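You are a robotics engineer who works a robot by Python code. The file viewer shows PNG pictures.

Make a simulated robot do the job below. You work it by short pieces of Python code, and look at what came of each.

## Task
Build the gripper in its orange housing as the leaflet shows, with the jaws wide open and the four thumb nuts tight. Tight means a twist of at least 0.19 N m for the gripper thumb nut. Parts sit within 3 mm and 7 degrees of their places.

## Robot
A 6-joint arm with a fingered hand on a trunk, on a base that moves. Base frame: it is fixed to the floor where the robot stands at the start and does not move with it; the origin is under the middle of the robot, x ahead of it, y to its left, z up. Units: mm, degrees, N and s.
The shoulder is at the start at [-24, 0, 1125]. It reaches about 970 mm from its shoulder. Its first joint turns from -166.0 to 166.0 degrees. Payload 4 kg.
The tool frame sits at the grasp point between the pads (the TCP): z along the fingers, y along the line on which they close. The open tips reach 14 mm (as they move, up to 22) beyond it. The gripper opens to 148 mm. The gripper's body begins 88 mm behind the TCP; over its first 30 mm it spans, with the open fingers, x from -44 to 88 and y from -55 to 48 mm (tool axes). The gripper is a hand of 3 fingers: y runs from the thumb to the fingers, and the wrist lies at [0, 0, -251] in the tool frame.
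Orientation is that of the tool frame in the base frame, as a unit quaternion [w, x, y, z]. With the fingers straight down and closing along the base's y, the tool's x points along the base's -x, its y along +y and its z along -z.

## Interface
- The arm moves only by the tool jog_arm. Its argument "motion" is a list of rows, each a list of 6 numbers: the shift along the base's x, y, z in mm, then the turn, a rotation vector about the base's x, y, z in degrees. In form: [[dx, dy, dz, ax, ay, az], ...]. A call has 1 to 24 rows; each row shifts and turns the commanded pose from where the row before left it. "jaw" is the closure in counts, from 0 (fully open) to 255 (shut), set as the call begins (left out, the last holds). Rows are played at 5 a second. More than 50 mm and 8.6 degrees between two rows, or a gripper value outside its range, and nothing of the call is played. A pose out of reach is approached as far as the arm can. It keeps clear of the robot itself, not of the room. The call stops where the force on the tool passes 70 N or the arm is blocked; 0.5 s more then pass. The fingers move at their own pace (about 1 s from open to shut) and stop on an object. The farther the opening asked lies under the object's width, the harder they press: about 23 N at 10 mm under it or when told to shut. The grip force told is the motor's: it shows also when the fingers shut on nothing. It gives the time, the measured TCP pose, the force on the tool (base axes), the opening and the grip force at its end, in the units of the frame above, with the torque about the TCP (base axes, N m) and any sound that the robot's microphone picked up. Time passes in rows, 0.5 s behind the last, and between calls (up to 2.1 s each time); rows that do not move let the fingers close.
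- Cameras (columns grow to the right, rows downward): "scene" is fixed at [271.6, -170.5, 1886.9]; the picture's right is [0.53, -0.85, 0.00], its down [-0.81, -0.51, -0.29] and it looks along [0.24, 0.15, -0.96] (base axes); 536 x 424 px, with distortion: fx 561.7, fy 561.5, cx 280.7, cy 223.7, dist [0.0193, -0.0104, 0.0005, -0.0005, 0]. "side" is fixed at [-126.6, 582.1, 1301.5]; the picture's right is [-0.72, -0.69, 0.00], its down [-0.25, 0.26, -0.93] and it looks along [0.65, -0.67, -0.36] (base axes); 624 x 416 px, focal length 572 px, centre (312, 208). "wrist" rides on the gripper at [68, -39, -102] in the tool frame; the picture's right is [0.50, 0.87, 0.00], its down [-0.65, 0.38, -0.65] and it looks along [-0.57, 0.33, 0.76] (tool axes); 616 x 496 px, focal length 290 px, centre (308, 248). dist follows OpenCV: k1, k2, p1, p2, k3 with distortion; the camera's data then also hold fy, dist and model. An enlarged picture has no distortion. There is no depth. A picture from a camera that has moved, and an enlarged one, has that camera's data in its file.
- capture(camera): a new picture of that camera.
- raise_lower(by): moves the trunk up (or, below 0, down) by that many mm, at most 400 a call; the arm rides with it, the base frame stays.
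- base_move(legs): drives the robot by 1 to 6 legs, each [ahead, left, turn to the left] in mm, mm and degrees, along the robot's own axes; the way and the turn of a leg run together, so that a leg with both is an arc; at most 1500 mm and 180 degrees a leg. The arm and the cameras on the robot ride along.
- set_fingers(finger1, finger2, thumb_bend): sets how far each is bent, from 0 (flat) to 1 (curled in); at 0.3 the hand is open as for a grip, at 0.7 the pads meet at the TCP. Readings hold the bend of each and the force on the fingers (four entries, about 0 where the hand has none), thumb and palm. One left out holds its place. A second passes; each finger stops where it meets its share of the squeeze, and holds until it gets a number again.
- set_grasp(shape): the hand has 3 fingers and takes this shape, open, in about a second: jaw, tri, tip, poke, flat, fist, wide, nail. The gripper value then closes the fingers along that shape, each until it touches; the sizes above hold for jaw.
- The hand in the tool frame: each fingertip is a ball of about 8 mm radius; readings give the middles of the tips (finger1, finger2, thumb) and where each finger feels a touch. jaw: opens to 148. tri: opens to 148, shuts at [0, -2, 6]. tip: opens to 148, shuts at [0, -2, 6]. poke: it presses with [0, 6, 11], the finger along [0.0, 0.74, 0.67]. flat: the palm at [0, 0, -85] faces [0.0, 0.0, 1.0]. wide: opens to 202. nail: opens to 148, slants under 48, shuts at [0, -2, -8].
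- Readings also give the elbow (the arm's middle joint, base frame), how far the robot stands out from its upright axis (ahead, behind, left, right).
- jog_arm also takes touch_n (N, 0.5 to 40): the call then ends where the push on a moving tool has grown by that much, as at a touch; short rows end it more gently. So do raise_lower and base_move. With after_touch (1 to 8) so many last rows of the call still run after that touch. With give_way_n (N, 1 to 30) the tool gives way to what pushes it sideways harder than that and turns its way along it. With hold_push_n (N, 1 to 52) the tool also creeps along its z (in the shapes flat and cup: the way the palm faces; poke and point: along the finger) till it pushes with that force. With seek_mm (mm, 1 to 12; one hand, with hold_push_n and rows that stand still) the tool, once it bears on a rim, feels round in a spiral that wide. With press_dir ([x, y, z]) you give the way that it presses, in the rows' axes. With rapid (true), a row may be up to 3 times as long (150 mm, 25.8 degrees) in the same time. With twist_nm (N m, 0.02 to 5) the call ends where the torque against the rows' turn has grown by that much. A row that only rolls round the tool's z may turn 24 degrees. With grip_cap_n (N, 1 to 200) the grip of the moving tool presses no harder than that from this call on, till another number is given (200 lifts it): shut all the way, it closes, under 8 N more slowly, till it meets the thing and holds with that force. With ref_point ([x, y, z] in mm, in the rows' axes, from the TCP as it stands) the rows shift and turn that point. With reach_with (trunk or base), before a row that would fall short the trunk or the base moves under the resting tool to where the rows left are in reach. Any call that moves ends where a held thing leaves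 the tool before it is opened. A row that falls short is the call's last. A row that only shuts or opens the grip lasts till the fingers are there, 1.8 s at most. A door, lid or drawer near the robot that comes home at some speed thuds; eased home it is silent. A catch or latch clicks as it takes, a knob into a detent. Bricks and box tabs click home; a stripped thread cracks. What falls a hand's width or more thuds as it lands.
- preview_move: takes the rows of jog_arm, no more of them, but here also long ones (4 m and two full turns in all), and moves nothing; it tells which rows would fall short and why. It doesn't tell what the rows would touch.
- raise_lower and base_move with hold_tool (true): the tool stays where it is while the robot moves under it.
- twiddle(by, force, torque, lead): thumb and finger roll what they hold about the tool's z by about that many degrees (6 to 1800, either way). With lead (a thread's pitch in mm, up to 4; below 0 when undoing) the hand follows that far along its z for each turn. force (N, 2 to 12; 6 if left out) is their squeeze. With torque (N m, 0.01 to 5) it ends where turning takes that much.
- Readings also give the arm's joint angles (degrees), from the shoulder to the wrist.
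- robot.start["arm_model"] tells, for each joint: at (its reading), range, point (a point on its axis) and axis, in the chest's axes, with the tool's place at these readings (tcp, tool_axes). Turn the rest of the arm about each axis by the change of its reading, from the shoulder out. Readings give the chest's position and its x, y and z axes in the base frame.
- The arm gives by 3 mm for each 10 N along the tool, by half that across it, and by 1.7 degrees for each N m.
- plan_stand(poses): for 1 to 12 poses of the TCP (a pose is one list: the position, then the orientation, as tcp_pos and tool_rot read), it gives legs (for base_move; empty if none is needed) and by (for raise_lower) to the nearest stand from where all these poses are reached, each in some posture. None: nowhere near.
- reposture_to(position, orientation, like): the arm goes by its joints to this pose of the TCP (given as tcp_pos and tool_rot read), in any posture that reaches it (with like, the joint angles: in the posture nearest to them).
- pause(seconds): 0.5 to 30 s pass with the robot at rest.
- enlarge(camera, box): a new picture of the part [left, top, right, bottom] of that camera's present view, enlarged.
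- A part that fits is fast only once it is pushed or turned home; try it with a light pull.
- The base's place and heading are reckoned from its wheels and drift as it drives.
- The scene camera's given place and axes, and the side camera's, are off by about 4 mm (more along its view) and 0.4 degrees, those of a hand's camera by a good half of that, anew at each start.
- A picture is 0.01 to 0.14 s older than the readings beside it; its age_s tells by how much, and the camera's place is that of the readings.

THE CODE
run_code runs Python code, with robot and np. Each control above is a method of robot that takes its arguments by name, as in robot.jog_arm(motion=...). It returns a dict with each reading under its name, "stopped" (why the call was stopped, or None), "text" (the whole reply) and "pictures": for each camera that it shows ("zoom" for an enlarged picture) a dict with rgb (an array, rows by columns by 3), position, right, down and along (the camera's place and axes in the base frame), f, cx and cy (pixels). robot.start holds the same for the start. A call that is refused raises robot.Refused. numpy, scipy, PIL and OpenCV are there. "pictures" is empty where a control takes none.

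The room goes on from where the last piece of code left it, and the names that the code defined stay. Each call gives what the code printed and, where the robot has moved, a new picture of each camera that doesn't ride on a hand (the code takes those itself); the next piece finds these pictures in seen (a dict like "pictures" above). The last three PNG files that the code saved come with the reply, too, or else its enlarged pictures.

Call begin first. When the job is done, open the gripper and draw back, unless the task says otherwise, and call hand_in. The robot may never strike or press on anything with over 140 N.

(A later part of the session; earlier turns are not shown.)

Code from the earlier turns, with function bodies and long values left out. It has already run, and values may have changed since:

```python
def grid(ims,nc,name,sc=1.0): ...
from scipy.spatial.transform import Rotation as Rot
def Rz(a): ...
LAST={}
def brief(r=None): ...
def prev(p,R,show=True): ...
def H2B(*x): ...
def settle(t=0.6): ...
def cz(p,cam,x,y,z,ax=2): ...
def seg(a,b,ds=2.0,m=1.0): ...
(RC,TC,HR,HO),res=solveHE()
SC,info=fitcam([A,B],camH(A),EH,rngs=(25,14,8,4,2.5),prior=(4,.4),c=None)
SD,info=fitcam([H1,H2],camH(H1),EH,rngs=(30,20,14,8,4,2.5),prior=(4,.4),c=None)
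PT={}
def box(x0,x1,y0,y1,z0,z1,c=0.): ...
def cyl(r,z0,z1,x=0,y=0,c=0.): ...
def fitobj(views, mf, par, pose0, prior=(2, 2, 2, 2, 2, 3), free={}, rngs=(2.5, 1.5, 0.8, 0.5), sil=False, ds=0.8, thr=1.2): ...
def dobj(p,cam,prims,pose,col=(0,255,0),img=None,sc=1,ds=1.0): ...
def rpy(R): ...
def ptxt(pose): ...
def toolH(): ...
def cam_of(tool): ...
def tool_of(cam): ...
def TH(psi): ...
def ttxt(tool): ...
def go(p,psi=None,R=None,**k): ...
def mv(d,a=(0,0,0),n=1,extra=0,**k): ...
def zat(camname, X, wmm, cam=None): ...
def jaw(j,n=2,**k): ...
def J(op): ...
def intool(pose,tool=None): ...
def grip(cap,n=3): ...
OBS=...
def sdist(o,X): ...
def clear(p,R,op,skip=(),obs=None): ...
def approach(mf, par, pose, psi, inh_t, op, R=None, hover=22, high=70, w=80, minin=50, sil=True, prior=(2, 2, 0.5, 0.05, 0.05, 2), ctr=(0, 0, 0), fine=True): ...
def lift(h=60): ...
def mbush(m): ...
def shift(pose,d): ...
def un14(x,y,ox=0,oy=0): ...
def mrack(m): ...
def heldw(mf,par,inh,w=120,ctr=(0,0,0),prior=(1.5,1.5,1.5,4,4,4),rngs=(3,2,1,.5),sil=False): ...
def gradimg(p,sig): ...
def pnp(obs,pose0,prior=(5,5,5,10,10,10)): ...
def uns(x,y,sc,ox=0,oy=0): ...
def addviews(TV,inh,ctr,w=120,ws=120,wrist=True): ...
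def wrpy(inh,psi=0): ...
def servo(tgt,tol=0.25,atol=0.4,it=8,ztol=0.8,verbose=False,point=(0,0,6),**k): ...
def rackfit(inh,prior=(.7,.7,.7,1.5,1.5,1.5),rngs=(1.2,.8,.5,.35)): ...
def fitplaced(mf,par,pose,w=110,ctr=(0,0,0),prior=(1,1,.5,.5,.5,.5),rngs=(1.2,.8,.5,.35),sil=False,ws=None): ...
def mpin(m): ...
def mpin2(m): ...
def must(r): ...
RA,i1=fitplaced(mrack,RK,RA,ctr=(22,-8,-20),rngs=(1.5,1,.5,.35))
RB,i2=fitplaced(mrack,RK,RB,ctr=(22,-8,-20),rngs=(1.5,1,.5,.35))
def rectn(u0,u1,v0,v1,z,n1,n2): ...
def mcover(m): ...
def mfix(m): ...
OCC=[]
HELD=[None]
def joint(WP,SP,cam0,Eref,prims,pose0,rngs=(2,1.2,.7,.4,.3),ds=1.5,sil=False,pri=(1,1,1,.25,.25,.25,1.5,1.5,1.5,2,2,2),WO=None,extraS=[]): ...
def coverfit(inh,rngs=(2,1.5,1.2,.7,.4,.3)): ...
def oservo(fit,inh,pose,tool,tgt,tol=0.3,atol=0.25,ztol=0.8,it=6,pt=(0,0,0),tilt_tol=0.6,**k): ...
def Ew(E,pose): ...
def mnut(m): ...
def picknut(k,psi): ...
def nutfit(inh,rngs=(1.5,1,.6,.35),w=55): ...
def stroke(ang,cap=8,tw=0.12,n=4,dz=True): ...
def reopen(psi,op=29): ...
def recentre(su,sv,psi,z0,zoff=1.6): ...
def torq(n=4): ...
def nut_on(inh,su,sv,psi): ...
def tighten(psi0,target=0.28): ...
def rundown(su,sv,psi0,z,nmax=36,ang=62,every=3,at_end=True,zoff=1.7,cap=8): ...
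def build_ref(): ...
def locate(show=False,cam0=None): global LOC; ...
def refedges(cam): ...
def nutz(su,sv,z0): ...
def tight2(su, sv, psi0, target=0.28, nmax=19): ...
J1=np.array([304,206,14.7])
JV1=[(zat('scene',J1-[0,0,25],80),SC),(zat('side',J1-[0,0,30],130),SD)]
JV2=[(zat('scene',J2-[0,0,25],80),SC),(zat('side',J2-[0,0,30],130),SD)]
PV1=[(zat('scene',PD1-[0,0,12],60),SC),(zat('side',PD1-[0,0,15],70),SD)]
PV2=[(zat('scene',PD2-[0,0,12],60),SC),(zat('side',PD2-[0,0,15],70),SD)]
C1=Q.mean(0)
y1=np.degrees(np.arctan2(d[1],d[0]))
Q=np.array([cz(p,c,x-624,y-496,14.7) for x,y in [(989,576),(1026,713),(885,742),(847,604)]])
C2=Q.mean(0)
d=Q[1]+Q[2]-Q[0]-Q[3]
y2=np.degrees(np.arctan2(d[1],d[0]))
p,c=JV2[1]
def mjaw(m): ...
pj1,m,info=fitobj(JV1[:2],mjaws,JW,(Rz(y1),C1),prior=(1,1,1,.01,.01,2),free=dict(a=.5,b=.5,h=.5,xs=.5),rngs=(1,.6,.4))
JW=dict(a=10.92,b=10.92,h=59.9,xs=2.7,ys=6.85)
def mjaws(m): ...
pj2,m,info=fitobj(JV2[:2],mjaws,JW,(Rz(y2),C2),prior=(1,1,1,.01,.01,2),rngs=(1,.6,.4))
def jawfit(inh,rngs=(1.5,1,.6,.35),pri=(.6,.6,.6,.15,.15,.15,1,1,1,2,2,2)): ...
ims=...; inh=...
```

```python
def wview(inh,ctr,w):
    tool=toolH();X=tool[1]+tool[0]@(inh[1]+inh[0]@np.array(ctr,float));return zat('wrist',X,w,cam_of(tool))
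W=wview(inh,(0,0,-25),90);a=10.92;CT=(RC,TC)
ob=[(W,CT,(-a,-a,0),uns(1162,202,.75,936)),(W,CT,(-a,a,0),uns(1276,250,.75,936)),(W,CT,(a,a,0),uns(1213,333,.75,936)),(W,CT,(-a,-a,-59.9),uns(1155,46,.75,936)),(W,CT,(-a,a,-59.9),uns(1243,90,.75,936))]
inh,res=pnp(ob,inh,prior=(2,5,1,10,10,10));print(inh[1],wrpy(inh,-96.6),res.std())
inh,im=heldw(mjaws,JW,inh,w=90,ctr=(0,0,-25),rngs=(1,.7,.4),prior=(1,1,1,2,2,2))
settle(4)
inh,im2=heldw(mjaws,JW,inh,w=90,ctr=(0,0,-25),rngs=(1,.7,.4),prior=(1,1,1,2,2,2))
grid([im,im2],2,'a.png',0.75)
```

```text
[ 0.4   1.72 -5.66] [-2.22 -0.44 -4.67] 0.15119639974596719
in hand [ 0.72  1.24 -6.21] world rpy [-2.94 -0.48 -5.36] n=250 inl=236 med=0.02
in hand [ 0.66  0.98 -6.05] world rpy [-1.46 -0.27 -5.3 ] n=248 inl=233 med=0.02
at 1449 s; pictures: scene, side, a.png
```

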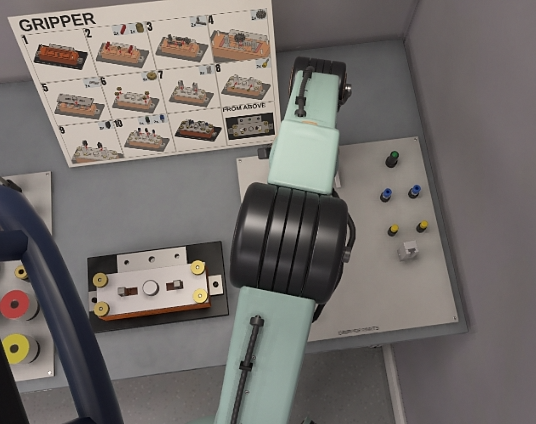

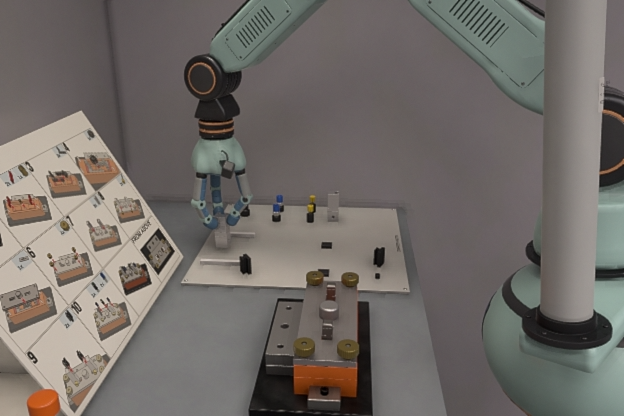

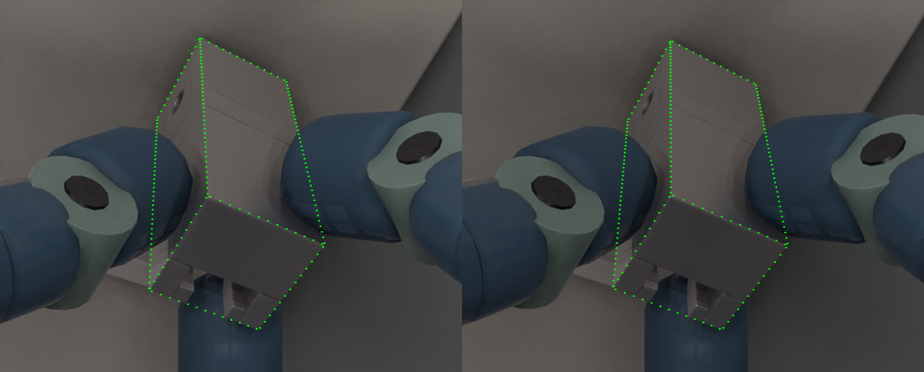

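```python
for p in [(-47,0,95),(-47,0,110),(-47,10,100),(0,30,105)]: prev(H2B(*p),HR@TH(-90))
must(lift(90));must(go([120,80,104],-91,step=25));must(go([-30,15,100],-91,step=25));settle()
inh,pose,tool,ims=jawfit(inh,rngs=(2,1.5,1,.6,.35))
grid(ims,2,'a.png')
```

```text
[268.36 146.21 998.66] every row is in reach | fingertips at the last pose, as now bent (base frame): [[264.0, 166.0, 994.0], [285.0, 140.0, 994.0], [255.0, 136.0, 994.0]]
[ 268.35  146.22 1013.66] every row is in reach | fingertips at the last pose, as now bent (base frame): [[264.0, 166.0, 1009.0], [285.0, 140.0, 1009.0], [255.0, 136.0, 1009.0]]
[ 276.03  152.62 1003.66] every row is in reach | fingertips at the last pose, as now bent (base frame): [[271.0, 172.0, 999.0], [293.0, 147.0, 999.0], [262.0, 142.0, 999.0]]
[ 321.5   129.35 1008.69] every row is in reach | fingertips at the last pose, as now bent (base frame): [[317.0, 149.0, 1004.0], [338.0, 124.0, 1004.0], [308.0, 119.0, 1004.0]]
tool [-29.42  13.91  99.49] tilt [ 0.04 -0.18] psi -90.64 | obj t=[-29.99  14.88 105.44] rpy=[-1.3  -0.2   0.12] n=510 inl=464 med=0.06 bottom [-29.78  13.51  45.45] 866
at 1457 s; pictures: scene, side, a.png
```

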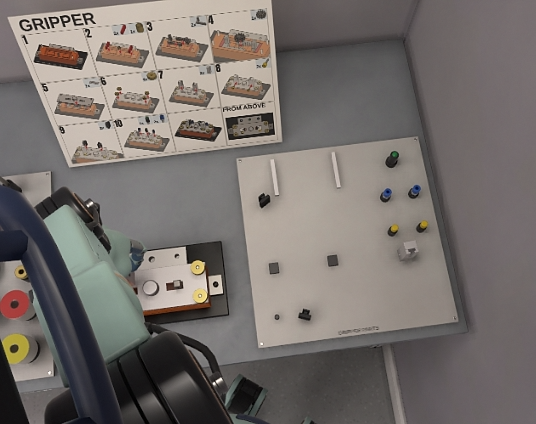

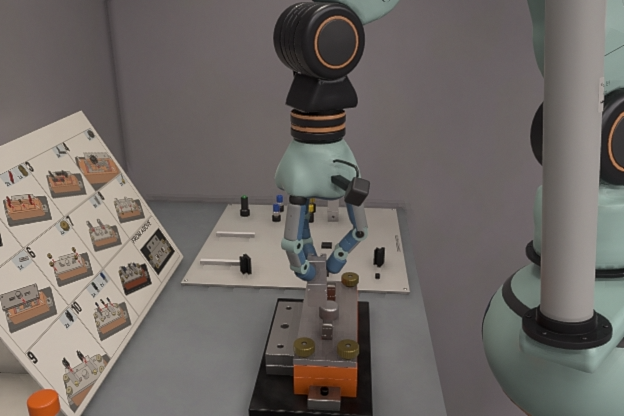

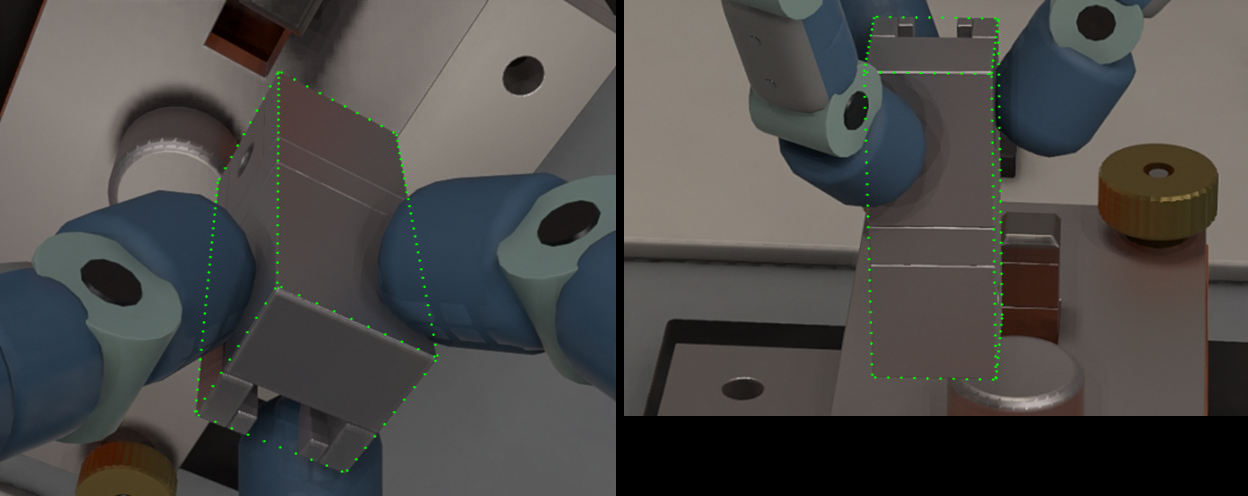

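```python
def mpost(m): return [box(-6,6,-6,6,-21,-1.7),box(-4.5,4.5,-4.5,4.5,-2.5,0)]
a,im=fitplaced(mpost,{},RA,w=50,ctr=(0,0,-10),ws=70,prior=(1,.5,.3,.3,.3,.5));PL=a
inh,pose,tool,im2=oservo(jawfit,inh,pose,tool,(np.eye(3),np.array([PL[1][0],PL[1][1],92.])),tol=0.3,atol=0.6,tilt_tol=0.6,pt=(0,0,-60),touch_n=3,it=7)
grid(im+im2,4,'a.png',0.75)
```

```text
t=[-47.15   0.25  29.18] rpy=[-0.65 -0.18 -0.24] n=354 inl=276 med=0.08
tool [-46.74  -1.58  87.29] tilt [-0.16  1.53] psi -90.58 | obj t=[-47.3   -0.73  93.39] rpy=[ 0.44 -0.03  0.7 ] n=498 inl=424 med=0.07 bottom [-47.28  -0.27  33.39] 780
tool [-46.62  -0.45  85.91] tilt [-0.24  0.96] psi -91.12 | obj t=[-47.23   0.43  91.99] rpy=[-0.17  0.02 -0.35] n=503 inl=465 med=0.06 bottom [-47.24   0.25  31.99] 774
at 1459 s; pictures: scene, side, a.png
```

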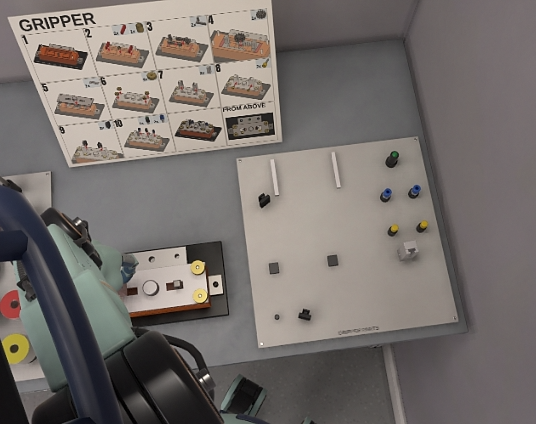

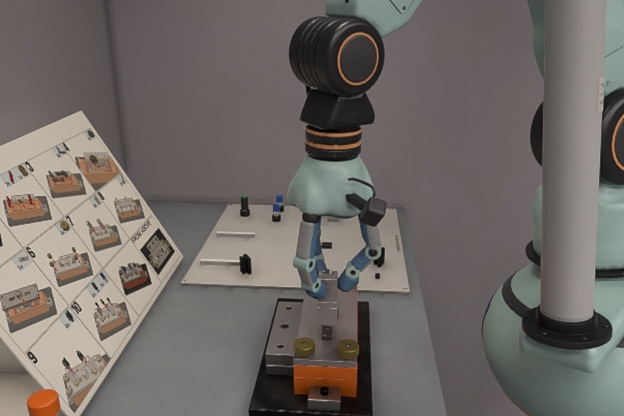

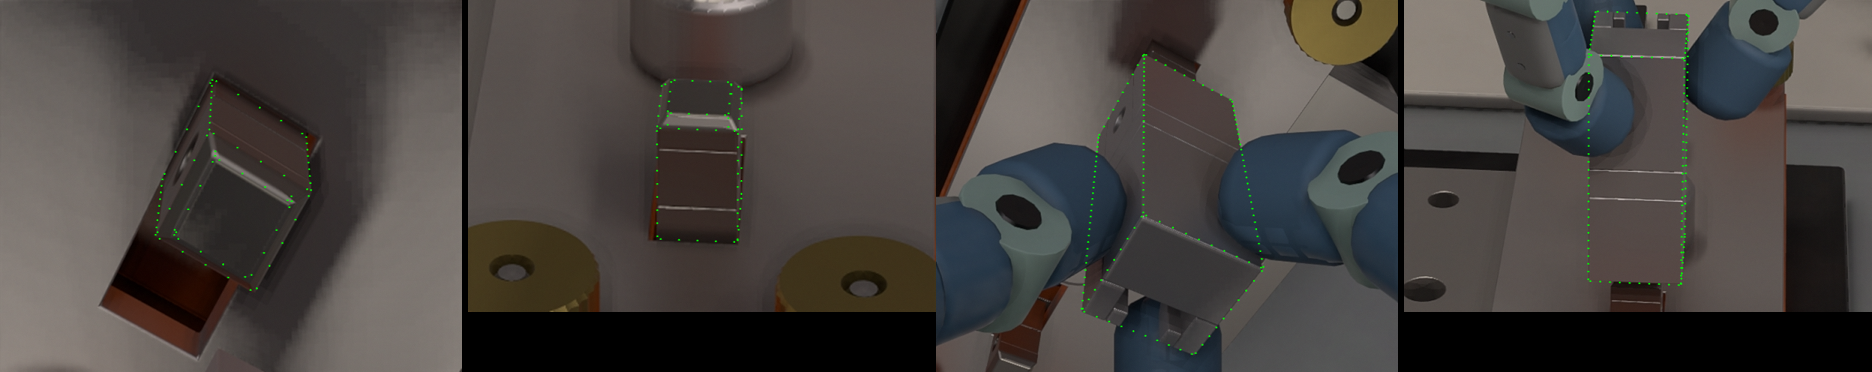

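```python
r=mv([0,0,-8],n=8,touch_n=3);brief();inh,pose,tool,ims=jawfit(inh)
if not r['stopped']:
    r=mv([0,0,-18],n=12,touch_n=4);brief();inh,pose,tool,ims=jawfit(inh)
grid(ims,2,'a.png',0.75)
```

```text
pos [268. 146. 981.] rpy [  0.98   0.34 -51.18] F [-0.2, -0.5, -0.8] T [-0.01, 0.0, 0.03] open 20.6 grip 8.9
tool [-46.63  -0.67  78.07] tilt [-0.26  0.98] psi -91.09 | obj t=[-47.33   0.22  84.43] rpy=[-0.1  -0.06 -0.23] n=499 inl=458 med=0.06 bottom [-47.27   0.12  24.43] 786
pos [266.9 146.9 964.4] rpy [  0.98   0.34 -51.18] F [0.4, 0.9, 1.6] T [0.02, -0.06, -0.01] open 20.3 grip 9.3
tool [-46.72  -0.35  61.49] tilt [-0.26  1.06] psi -91.12 | obj t=[-47.51  -0.13  68.43] rpy=[-0.01 -0.42  1.13] n=477 inl=403 med=0.06 bottom [-47.07  -0.13   8.43] 762
at 1464 s; pictures: scene, side, a.png
```

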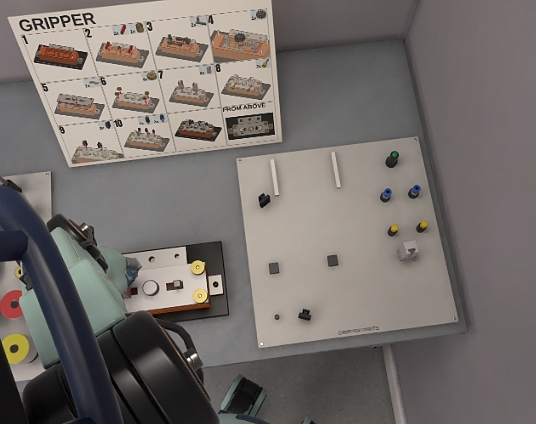

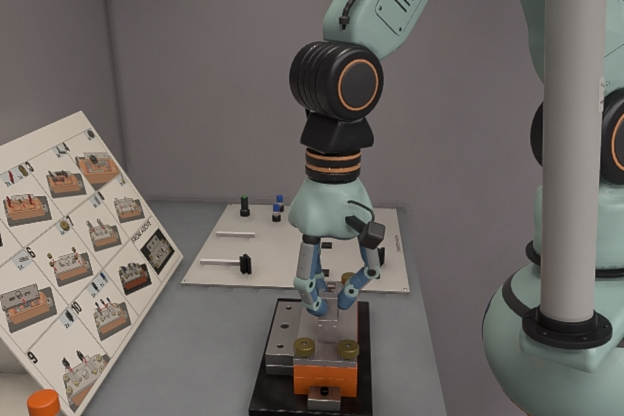

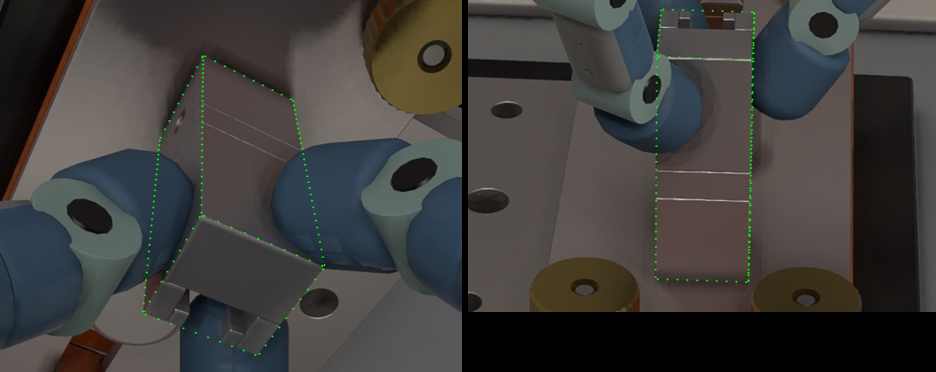

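```python
jaw(255,2,grip_cap_n=2);jaw(J(42),2);HELD[0]=None
mv([0,0,35],n=4)
JL,im=fitplaced(mjaws,JW,(np.eye(3),np.array([-47.3,0,68.3])),w=90,ctr=(0,0,-30),ws=110,prior=(1,1,.5,1,1,2))
OCC.append(([box(-9,9,-9,9,-58,-2)],JL))
go([0,10,110],-90);go([200,20,105],-40);
yaw2=rpy(pj2[0])[2];print(clear(pj2[1]+[0,0,-6],TH(yaw2+90),40,['jaw2']))
inh,ims=approach(mjaws,JW,(pj2[0],pj2[1]+[-.3,-1,.3]),yaw2+90,[0,0.8,-6],38,w=90,hover=28,high=70,sil=False,minin=150,ctr=(0,0,-25))
if inh:
    grip(4,1);grip(9);del OBS['jaw2']
    must(lift(100));must(go([200,20,104],-50,step=25));must(go([60,10,100],-90,step=25));settle()
    inh,pose,tool,ims=jawfit(inh,rngs=(2.5,2,1.5,1,.6,.35))
    PR,im=fitplaced(mpost,{},RB,w=50,ctr=(0,0,-10),ws=70,prior=(1,.5,.3,.3,.3,.5));ims+=im
grid(ims,4,'a.png',0.75)
```

```text
t=[-47.42  -0.08  68.44] rpy=[-0.03 -0.32  0.34] n=705 inl=612 med=0.06
[(10.1, 'pin1'), (30.4, 'pin2')]
tool [461.25  13.79  35.9 ] tilt [ 0.26 -0.21] psi 4.57 | obj t=[458.99  12.57  13.06] rpy=[  0.07   0.08 -85.8 ] n=362 inl=340 med=0.05 in tool [ 1.15  2.43 22.83]
tool [460.09  10.7    6.8 ] tilt [ 0.22 -0.31] psi 4.57 | obj t=[459.97  11.03  12.96] rpy=[  0.03   0.03 -85.87] n=342 inl=321 med=0.03 in tool [-0.36  0.06 -6.16]
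open 20.6 grip 4.1 [3.4, 3.6, 0.1, 0.1, 2.5, 0.0] [[17.4, 11.0, 6.8], [-15.9, 9.2, 5.7], [-0.1, -17.0, 6.3]] [-2.5, -0.2, -0.1]
open 21.4 grip 6.4 [6.0, 5.9, 0.0, 0.0, 3.7, 0.0] [[17.4, 8.9, 4.7], [-15.9, 9.2, 5.7], [0.0, -16.9, 5.0]] [-0.6, 0.0, 0.4]
tool [60.15  9.49 99.38] tilt [-0.21 -0.44] psi -90.03 | obj t=[ 59.09  11.12 106.66] rpy=[ -0.03  -0.37 179.74] n=505 inl=404 med=0.06 bottom [58.69 11.15 46.66] 559
t=[47.39  0.34 29.19] rpy=[  -0.51    0.31 -179.35] n=259 inl=205 med=0.11
at 1487 s; pictures: scene, side, a.png
```

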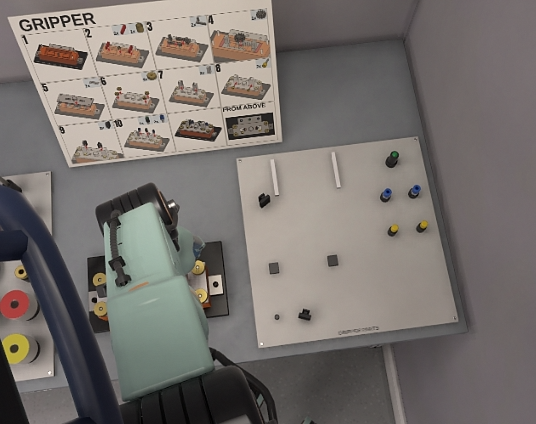

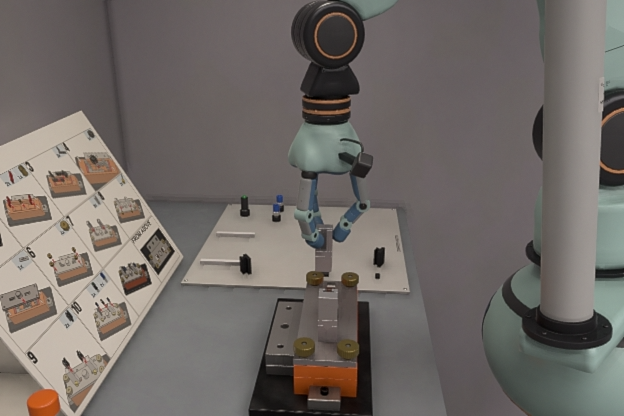

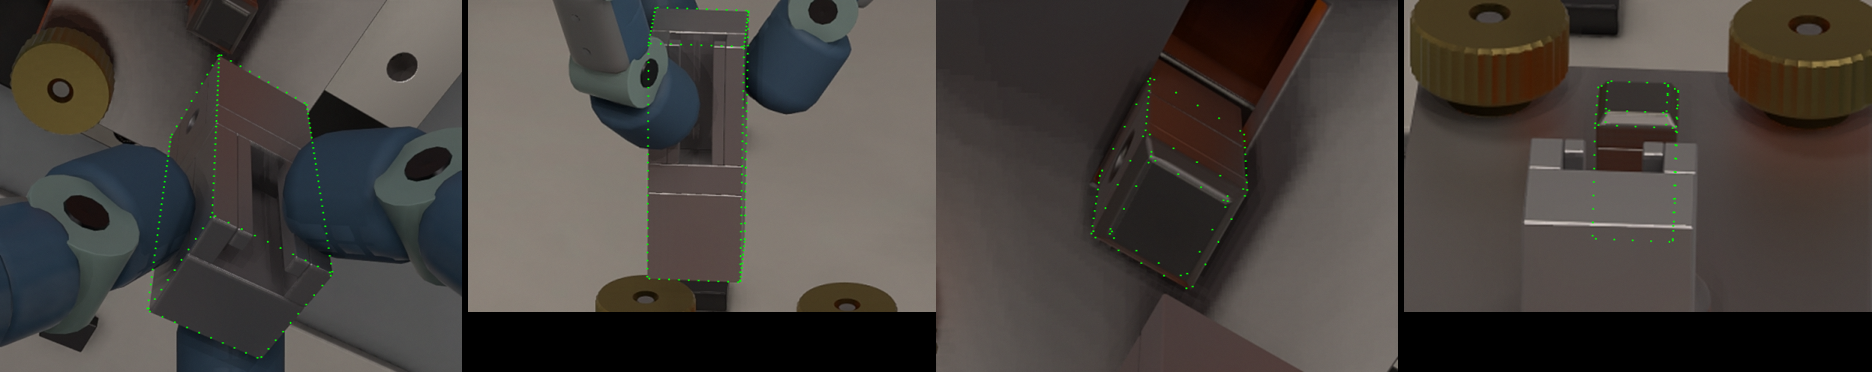

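```python
inh,pose,tool,im2=oservo(jawfit,inh,pose,tool,(Rz(180.3),np.array([PR[1][0],0.2,92.])),tol=0.3,atol=0.6,tilt_tol=0.6,pt=(0,0,-60),touch_n=3,it=7)
r=mv([0,0,-8],n=8,touch_n=3);brief();inh,pose,tool,ims=jawfit(inh)
if not r['stopped']:
    r=mv([0,0,-18],n=12,touch_n=4);brief();inh,pose,tool,ims=jawfit(inh)
if pose[1][2]<69:
    jaw(255,2,grip_cap_n=2);jaw(J(42),2);HELD[0]=None
    mv([0,0,35],n=4)
    JR,ims=fitplaced(mjaws,JW,(Rz(180),np.array([47.4,0,68.4])),w=90,ctr=(0,0,-30),ws=110,prior=(1,1,.5,1,1,2))
    OCC.append(([box(-9,9,-9,9,-58,-2)],JR))
grid(ims,2,'a.png',0.75)
```

```text
tool [49.21 -1.16 85.36] tilt [ 0.32 -0.37] psi -89.42 | obj t=[48.08  0.62 92.69] rpy=[  -0.21    0.38 -179.51] n=494 inl=430 med=0.06 bottom [48.48  0.84 32.69] 490
tool [48.24 -1.26 85.35] tilt [ 0.35 -0.42] psi -89.46 | obj t=[46.91  0.38 92.98] rpy=[  -0.14    0.45 -179.75] n=493 inl=410 med=0.07 bottom [47.39  0.53 32.99] 499
tool [49.31 -1.34 85.02] tilt [-0.23 -0.36] psi -89.42 | obj t=[48.37  0.51 92.11] rpy=[  -0.09   -0.23 -179.92] n=485 inl=415 med=0.07 bottom [48.13  0.6  32.11] 503
tool [48.3  -1.23 84.93] tilt [-0.23 -0.36] psi -89.43 | obj t=[47.13  0.45 92.44] rpy=[  -0.19   -0.14 -179.68] n=494 inl=417 med=0.07 bottom [46.98  0.65 32.44] 470
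tool [48.09 -1.81 84.62] tilt [-0.2  -0.37] psi -89.43 | obj t=[47.01 -0.06 91.87] rpy=[ -0.04  -0.19 179.99] n=480 inl=398 med=0.09 bottom [46.81 -0.02 31.87] 470
tool [48.11 -1.46 84.45] tilt [ 0.33 -0.42] psi -89.45 | obj t=[46.98  0.03 91.59] rpy=[  -0.81    0.39 -179.72] n=494 inl=438 med=0.08 bottom [47.39  0.88 31.6 ] 471
tool [49.21 -2.03 85.16] tilt [-0.33 -1.11] psi -89.44 | obj t=[48.33 -0.13 91.7 ] rpy=[   0.15    0.01 -179.8 ] n=495 inl=429 med=0.06 bottom [48.34 -0.28 31.7 ] 488
pos [328.   71.6 980.3] rpy [ -1.07   0.14 -49.65] F [0.1, 0.3, -1.0] T [0.0, 0.01, 0.0] open 20.4 grip 8.9
tool [48.88 -1.99 76.75] tilt [-0.25 -0.95] psi -89.44 | obj t=[47.86 -0.06 83.67] rpy=[  -0.08   -0.15 -179.36] n=487 inl=431 med=0.08 bottom [47.7   0.02 23.67] 474
pos [327.9  73.  963.8] rpy [ -1.12   0.24 -49.7 ] F [-0.7, -0.6, 2.7] T [-0.02, -0.02, 0.01] open 19.2 grip 6.2
tool [48.47 -1.64 60.09] tilt [-0.24 -1.09] psi -89.47 | obj t=[47.35  0.15 68.12] rpy=[  0.03   0.07 179.7 ] n=436 inl=395 med=0.07 bottom [47.42  0.11  8.12] 463
t=[47.83  0.16 67.47] rpy=[ -0.03  -0.11 179.74] n=640 inl=564 med=0.05
at 1500 s; pictures: scene, side, a.png
```

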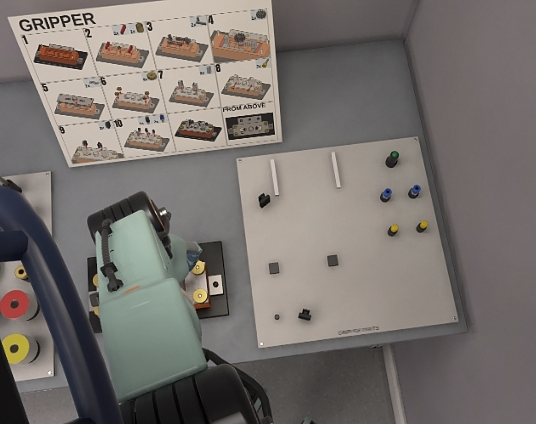

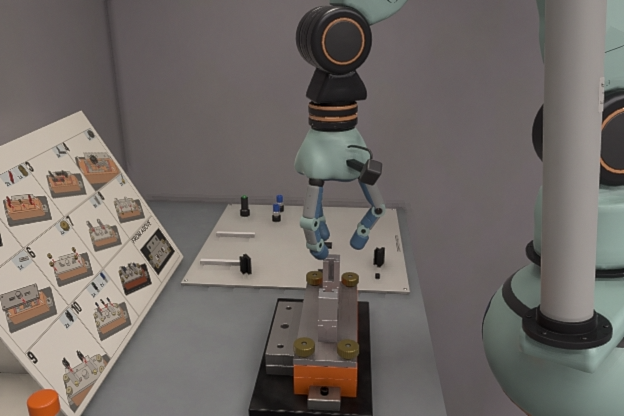

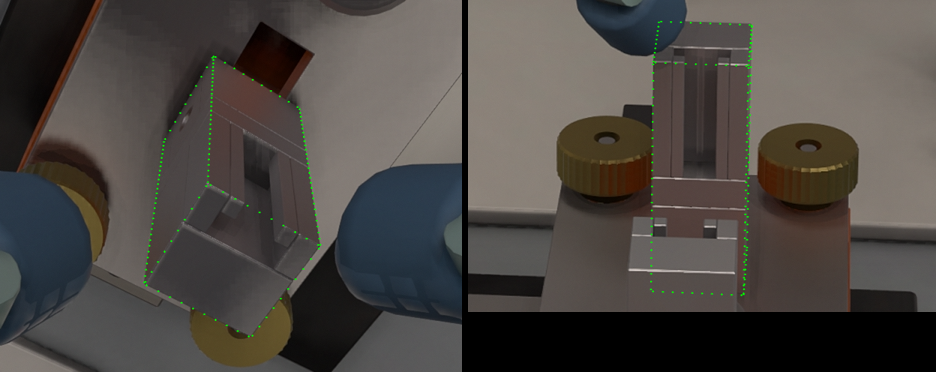

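```python
go([150,20,110],-40);jaw(J(60),1)
def mpeg(m): return [cyl(m['r'],-m['h'],0,c=1.0),cyl(m['rs'],-m['h']-m['L'],-m['h']+.5,c=.6)]
def mpeg0(m): return [cyl(m['r'],-m['h'],0,c=1.0),cyl(m['rs'],-m['h']-5,-m['h']+.5)]
PG=dict(r=6,h=12,rs=2.8,L=24)
for k in('pin1','pin2'):
    V=[(zat('scene',PT[k]-[0,0,10],60),SC),(zat('side',PT[k]-[0,0,15],60),SD)]
    a,m,info=fitobj(V,mpeg0,PG,(np.eye(3),PT[k]),prior=(1,1,1,.5,.5,.01),free=dict(r=.5,h=1,rs=.3),rngs=(1,.6,.4),sil=True,ds=.4);print(ptxt(a),m,info)
    print([(psi,clear(PT[k]+[0,0,-1],TH(psi),24,[k])[0]) for psi in range(-60,31,15)])
def tilt(phi,th): return Rot.from_rotvec(np.radians(th)*np.array([np.sin(np.radians(phi)),-np.cos(np.radians(phi)),0])).as_matrix()
for phi in(-30,0,-60):
    R=tilt(phi,55)@TH(phi);print(phi,R[:,2]);prev(H2B(390,70,-24),HR@R)
grid([dobj(p,c,mpeg0(m),a,ds=1.5) for p,c in V],2,'a.png',0.8)
```

```text
t=[445.18  59.58  -9.45] rpy=[0.43 0.07 0.  ] {'r': np.float64(5.957311743480111), 'h': np.float64(12.163604802277616), 'rs': np.float64(2.8283535864806826), 'L': 24} n=338 inl=314 med=0.06
[(-60, (27.2, 'blue1')), (-45, (21.5, 'blue1')), (-30, (15.7, 'pin2')), (-15, (9.2, 'pin2')), (0, (6.6, 'pin2')), (15, (9.2, 'pin2')), (30, (15.7, 'pin2'))]
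t=[500.22  59.54  -9.53] rpy=[-0.13  0.36 -0.  ] {'r': np.float64(5.977944832205297), 'h': np.float64(11.993533014787959), 'rs': np.float64(2.8156815175608556), 'L': 24} n=323 inl=264 med=0.07
[(-60, (6.6, 'pin1')), (-45, (9.2, 'pin1')), (-30, (15.7, 'pin1')), (-15, (21.7, 'blue2')), (0, (27.5, 'blue2')), (15, (23.6, 'pin1')), (30, (15.7, 'pin1'))]
-30 [ 0.71 -0.41 -0.57]
[ 602.14 -144.5   879.88] every row is in reach | fingertips at the last pose, as now bent (base frame): [[570.0, -145.0, 860.0], [635.0, -134.0, 860.0], [608.0, -171.0, 907.0]]
0 [ 0.82  0.   -0.57]
[ 602.14 -144.5   879.88] every row is in reach | fingertips at the last pose, as now bent (base frame): [[574.0, -162.0, 860.0], [625.0, -119.0, 860.0], [620.0, -165.0, 907.0]]
-60 [ 0.41 -0.71 -0.57]
[ 602.14 -144.5   879.88] every row is in reach | fingertips at the last pose, as now bent (base frame): [[574.0, -128.0, 860.0], [636.0, -151.0, 860.0], [594.0, -170.0, 907.0]]
at 1503 s; pictures: scene, side, a.png
```

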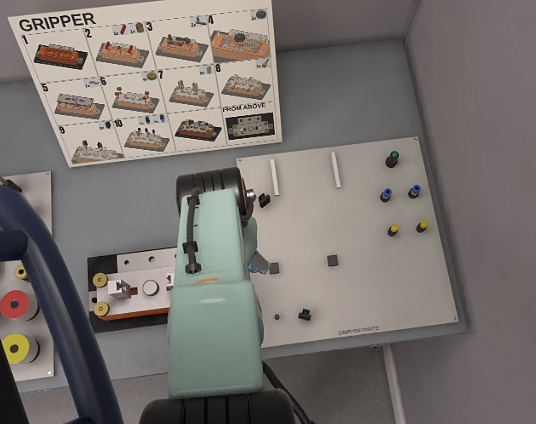

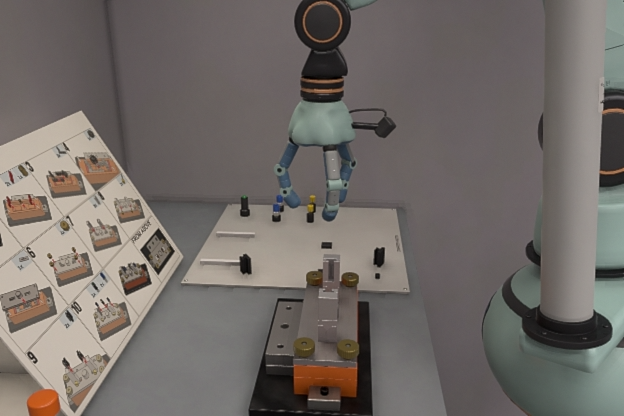

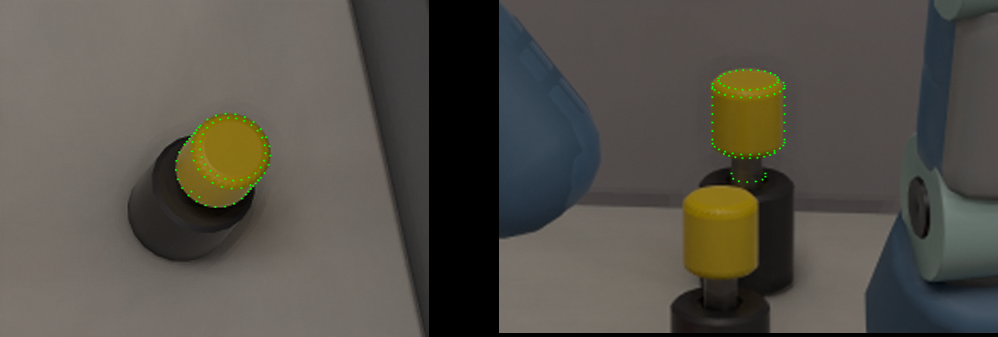

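```python
PG=dict(r=5.97,h=12,rs=2.6,L=23.7)
def pickpeg(k,psi):
    pose=(np.eye(3),PT[k]+[-.3,-1.3,-.3])
    inh,ims=approach(mpeg0,PG,pose,psi,[0,0,-0.3],23,w=45,hover=20,high=100,sil=True,minin=30,ctr=(0,0,-6),prior=(2,2,.5,.02,.02,.01))
    if inh is None: return None,ims
    grip(3,1);grip(6);r=mv([0,0,24],n=8);brief();must(mv([0,0,25],n=2))
    return inh,ims
inh,ims=pickpeg('pin1',-30)
if inh:
    must(go([340,85,35],0));settle()
    tool=toolH();X=tool[1]-[0,0,16];cam=cam_of(tool);W=zat('wrist',X,55,cam);S=zat('side',X,70)
    a,m,info=fitobj([(S,SD)],mpeg,PG,(np.eye(3),tool[1]+[0,1,.5]),prior=(.01,2,2,3,.1,.01),free=dict(L=1,rs=.3),rngs=(2,1.2,.6,.4),sil=True,ds=.4);print(ptxt(a),m,info,ttxt(tool))
    ims=[ims[-1],W,dobj(S,SD,mpeg(m),a,ds=1.5)]
grid(ims,3,'a.png',0.9)
```

```text
tool [446.31  57.24  10.09] tilt [-0.24  0.15] psi -29.86 | obj t=[445.19  57.22  -9.95] rpy=[-0. -0.  0.] n=79 inl=69 med=0.03 in tool [ 0.48  0.91 20.05]
tool [445.45  57.94 -11.31] tilt [-0.24  0.15] psi -29.86 | obj t=[445.31  57.12 -10.21] rpy=[ 0. -0. -0.] n=81 inl=68 med=0.04 in tool [ 0.78 -0.28 -1.1 ]
fine [-0.14 -0.82  0.8 ]
open 6.2 grip 3.0 [2.7, 3.1, 0.0, 0.1, 3.3, 0.1] [[10.5, 6.2, 4.9], [-10.7, 6.8, 5.8], [0.3, -11.7, 6.4]] [0.4, -0.1, -0.2]
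open 6.9 grip 6.2 [5.0, 5.7, 0.0, 0.1, 5.8, 0.0] [[11.1, 6.4, 5.7], [-10.7, 6.8, 5.8], [-0.1, -10.1, 6.3]] [0.7, -0.6, 0.6]
pos [ 627.4 -194.   917.4] rpy [0.02 0.23 9.98] F [-0.1, -0.4, -0.3] T [0.01, -0.03, 0.01] open 6.9 grip 5.9
t=[341.14  85.12  36.9 ] rpy=[0.87 0.01 0.  ] {'r': 5.97, 'h': 12, 'rs': np.float64(2.535329836368237), 'L': np.float64(23.634603494812616)} n=166 inl=164 med=0.02 tool [341.14  82.75  37.14] tilt [0.03 0.14] psi -0.33
at 1519 s; pictures: scene, side, a.png
```

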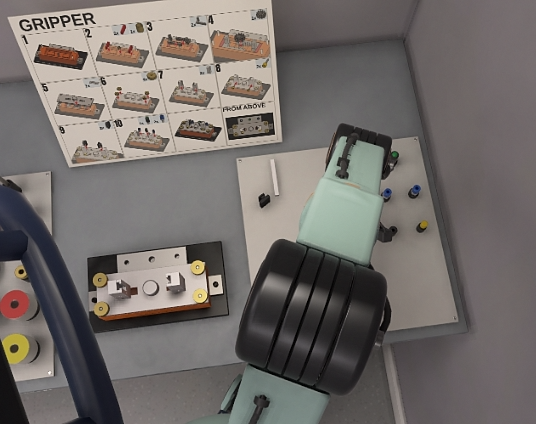

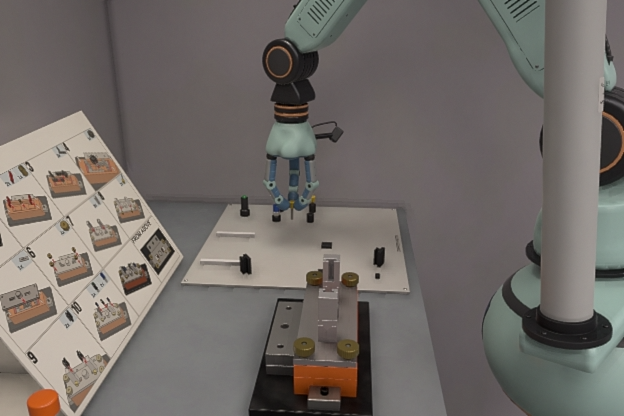

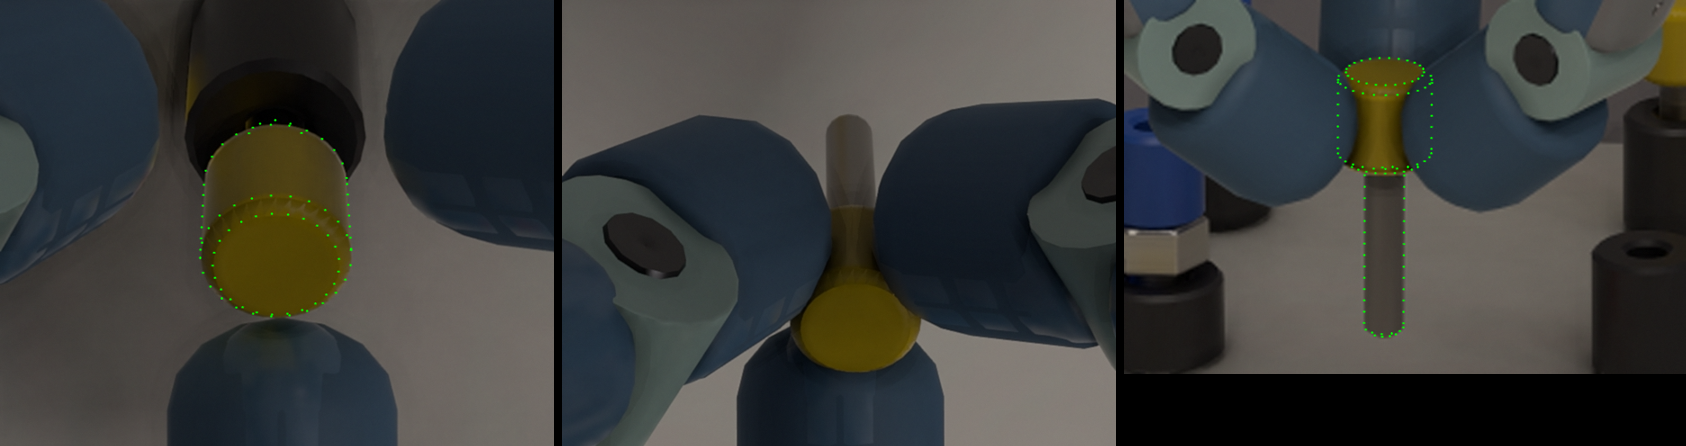

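```python
PG.update(rs=2.52,L=23.65)
def laydown(u,v,phi=0,th=58):
    R=tilt(phi,th)@TH(phi)
    prev(H2B(u,v,20),HR@R)
    must(go([u,v,20],R=R,astep=6));must(go([u,v,-17],R=R,step=12,touch_n=3));print(ttxt(toolH()),LAST['joint angles'])
    r=mv([0,0,-11],n=14,touch_n=1.8);brief();print(ttxt(toolH()))
    cam=cam_of(toolH());return R,[zat('wrist',toolH()[1]+R@[0,0,15],70,cam),zat('side',toolH()[1],110)]
Rl,ims=laydown(335,85)
grid(ims,2,'a.png',0.8)
```

```text
[578.4  -92.65 923.86] every row is in reach | fingertips at the last pose, as now bent (base frame): [[571.0, -100.0, 915.0], [588.0, -86.0, 915.0], [585.0, -100.0, 928.0]]
tool [334.97  85.52 -18.16] tilt [  0.13 -58.15] psi -0.18 [-38.9, 42.5, 0.0, 118.1, -84.5, 63.3, -15.0]
pos [578.  -92.  875.8] rpy [-58.13  -0.26  39.75] F [-0.3, -0.8, 1.5] T [-0.02, -0.03, -0.01] open 7.1 grip 6.1 STOP:stopped in row 14: the force on the tool changed by as much as was asked; the commanded pose now lies on the row's line, as far along as the tool got
tool [334.22  85.1  -28.06] tilt [  0.47 -58.11] psi -0.49
at 1527 s; pictures: scene, side, a.png
```

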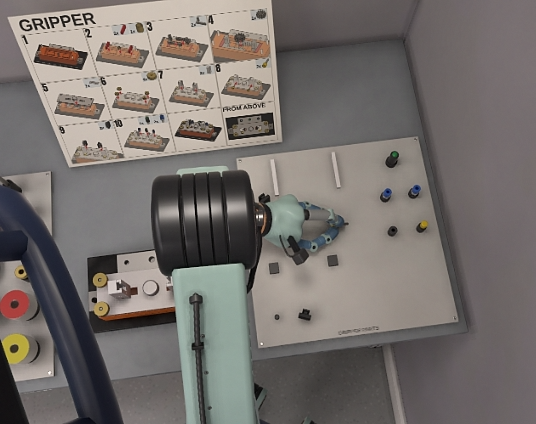

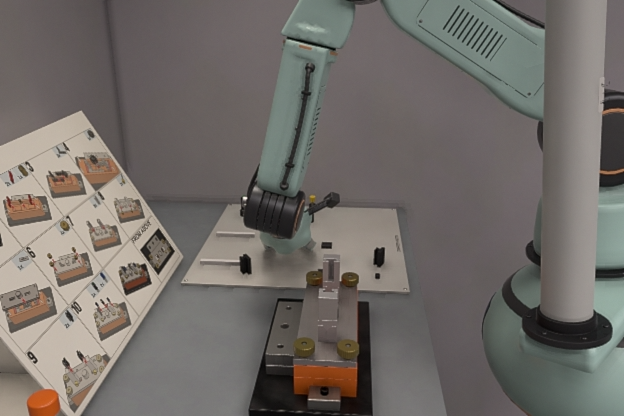

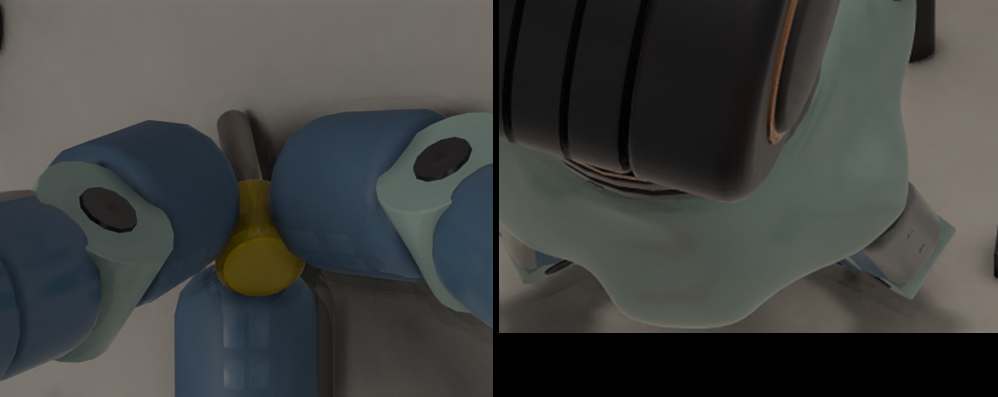

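```python
def letdown():
    mv([0,0,2.5]);jaw(255,2,grip_cap_n=1.5)
    for op in(13,17,21): jaw(J(op),3);print(op,LAST['opening'],LAST['contact_force'])
    settle(1)
    W=zat('wrist',toolH()[1]+[0,0,-12],80,cam_of(toolH()))
    must(mv([-8,0,10],n=4));must(mv([-15,0,40],n=3));settle(2)
    return W
W=letdown();del OBS['pin1'];OBS['hold1']=cyl(7,-45,-28,445,59.5)
go([230,60,100],-30,astep=7);settle(2)
P1=zat('scene',[345,85,-40],130);S1_=zat('side',[345,85,-40],120)
grid([W,P1,S1_],3,'a.png',0.9)
```

```text
13 12.1 [-0.5, -0.3, -0.3]
17 15.7 [0.3, 0.5, -0.3]
21 19.0 [1.5, -0.5, -0.4]
at 1542 s; pictures: scene, side, a.png
```

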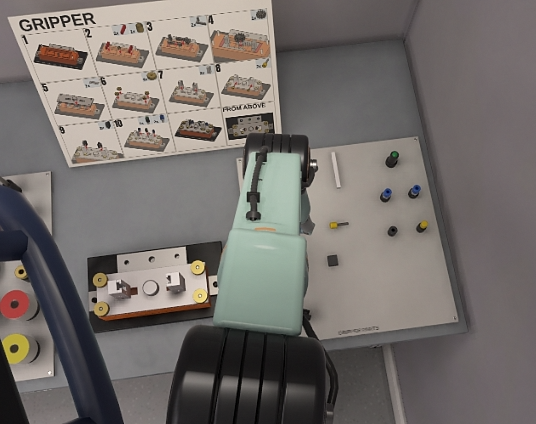

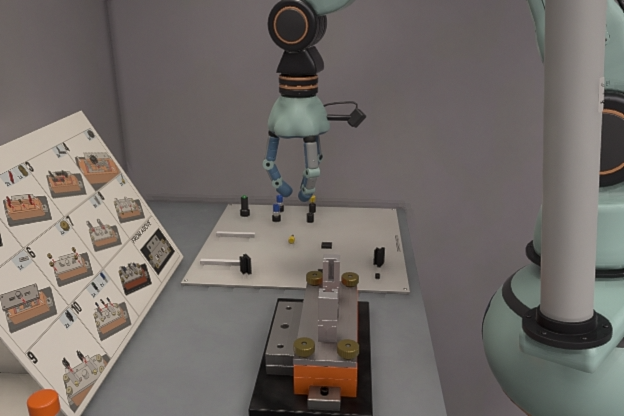

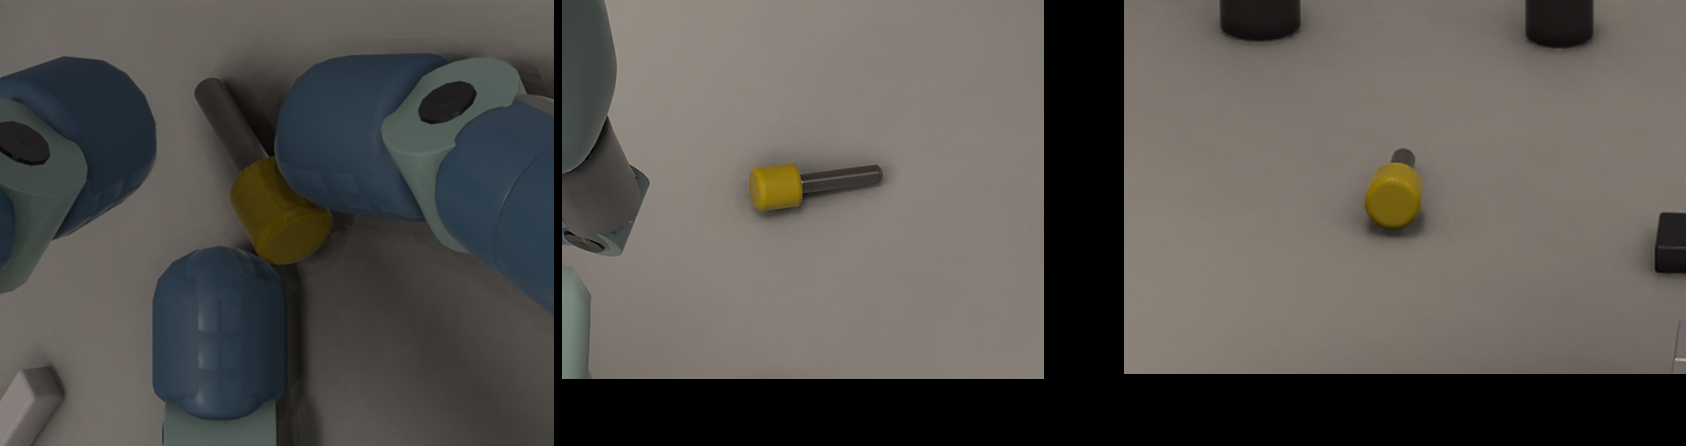

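```python
def axis_pose(o,d):  # head end at o, pointing along d
    z=-np.array(d,float)/np.linalg.norm(d);x=np.cross([0,0,1.],z);x/=np.linalg.norm(x);return np.stack([x,np.cross(z,x),z],1),np.array(o,float)
def find_lying(P,S,hx,hy,tx,ty):
    o=cz(P,SC,hx,hy,-37.9);t=cz(P,SC,tx,ty,-42.9)
    a,_,info=fitobj([(P,SC),(S,SD)],mpeg,PG,axis_pose(o,t-o),prior=(1,1,.7,2,2,2),rngs=(1.2,.7,.4),sil=True,ds=.4)
    d=-a[0][:,2];print(a[1],'dir',d,'az',np.degrees(np.arctan2(d[1],d[0])),'slope',np.degrees(np.arcsin(d[2])),info);return a
def syringe(a):
    d=-a[0][:,2];az=np.degrees(np.arctan2(d[1],d[0]));psi=az-180
    if psi<-260: psi+=360
    R=TH(psi);hc=a[1]+6*d
    tgt=hc+R@[0,1.0,0];tgt[2]=-29.0
    print(psi,clear(tgt,R,26))
    it=R.T@(a[1]-tgt)
    jaw(J(25),1,grip_cap_n=200);go([tgt[0],tgt[1],60],-90);go([tgt[0],tgt[1],60],psi,astep=8)
    return approach(mpeg,PG,(a[0],a[1]+[0,-1.2,0]),psi,it,25,w=60,hover=15,high=30,sil=True,minin=40,ctr=(0,0,-15),prior=(2,2,.4,.3,.3,2))
a=find_lying(P1,S1_,*uns(755,188,.9,562),*uns(882,174,.9,562))
inh,ims=syringe(a)
if inh:
    r=mv([0,0,-5],n=10,touch_n=4);brief();print(ttxt(toolH()),LAST['fingertips'],LAST['finger forces'])
    ims.append(zat('side',a[1]+[6,0,4],80))
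grid(ims,3,'a.png',0.9)
```

```text
[331.71  86.05 -38.06] dir [ 0.99  0.04 -0.15] az 2.5801339457574017 slope -8.382390173895697 n=458 inl=408 med=0.06
-177.4198660542426 [(29.2, 'w2'), (70.3, 'blue1')]
tool [337.41  84.54 -13.06] tilt [-0.16  0.16] psi -177.64 | obj t=[330.69  84.5  -37.89] rpy=[ 81.57  -2.95 -86.99] n=92 inl=91 med=0.04 in tool [ 0.17 -6.78 24.81]
tool [338.39  86.96 -29.36] tilt [-0.16  0.16] psi -177.64 | obj t=[331.67  87.32 -38.01] rpy=[ 81.47  -2.95 -87.46] n=134 inl=129 med=0.08 in tool [ 0.6  -6.72  8.63]
pos [580.1 -95.  871.8] rpy [   0.19    0.17 -137.8 ] F [0.8, -0.5, 0.4] T [0.05, 0.02, 0.03] open 24.4 grip 0.1 STOP:stopped in row 10: the force on the tool changed by as much as was asked; the commanded pose now lies on the row's line, as far along as the tool got
tool [337.87  84.79 -32.06] tilt [-0.16  0.16] psi -177.64 [[17.4, 9.9, 6.3], [-18.0, 9.9, 6.3], [0.2, -20.0, 6.3]] [0.1, 0.2, 0.0, 0.0, 0.4, 0.1]
at 1554 s; pictures: scene, side, a.png
```

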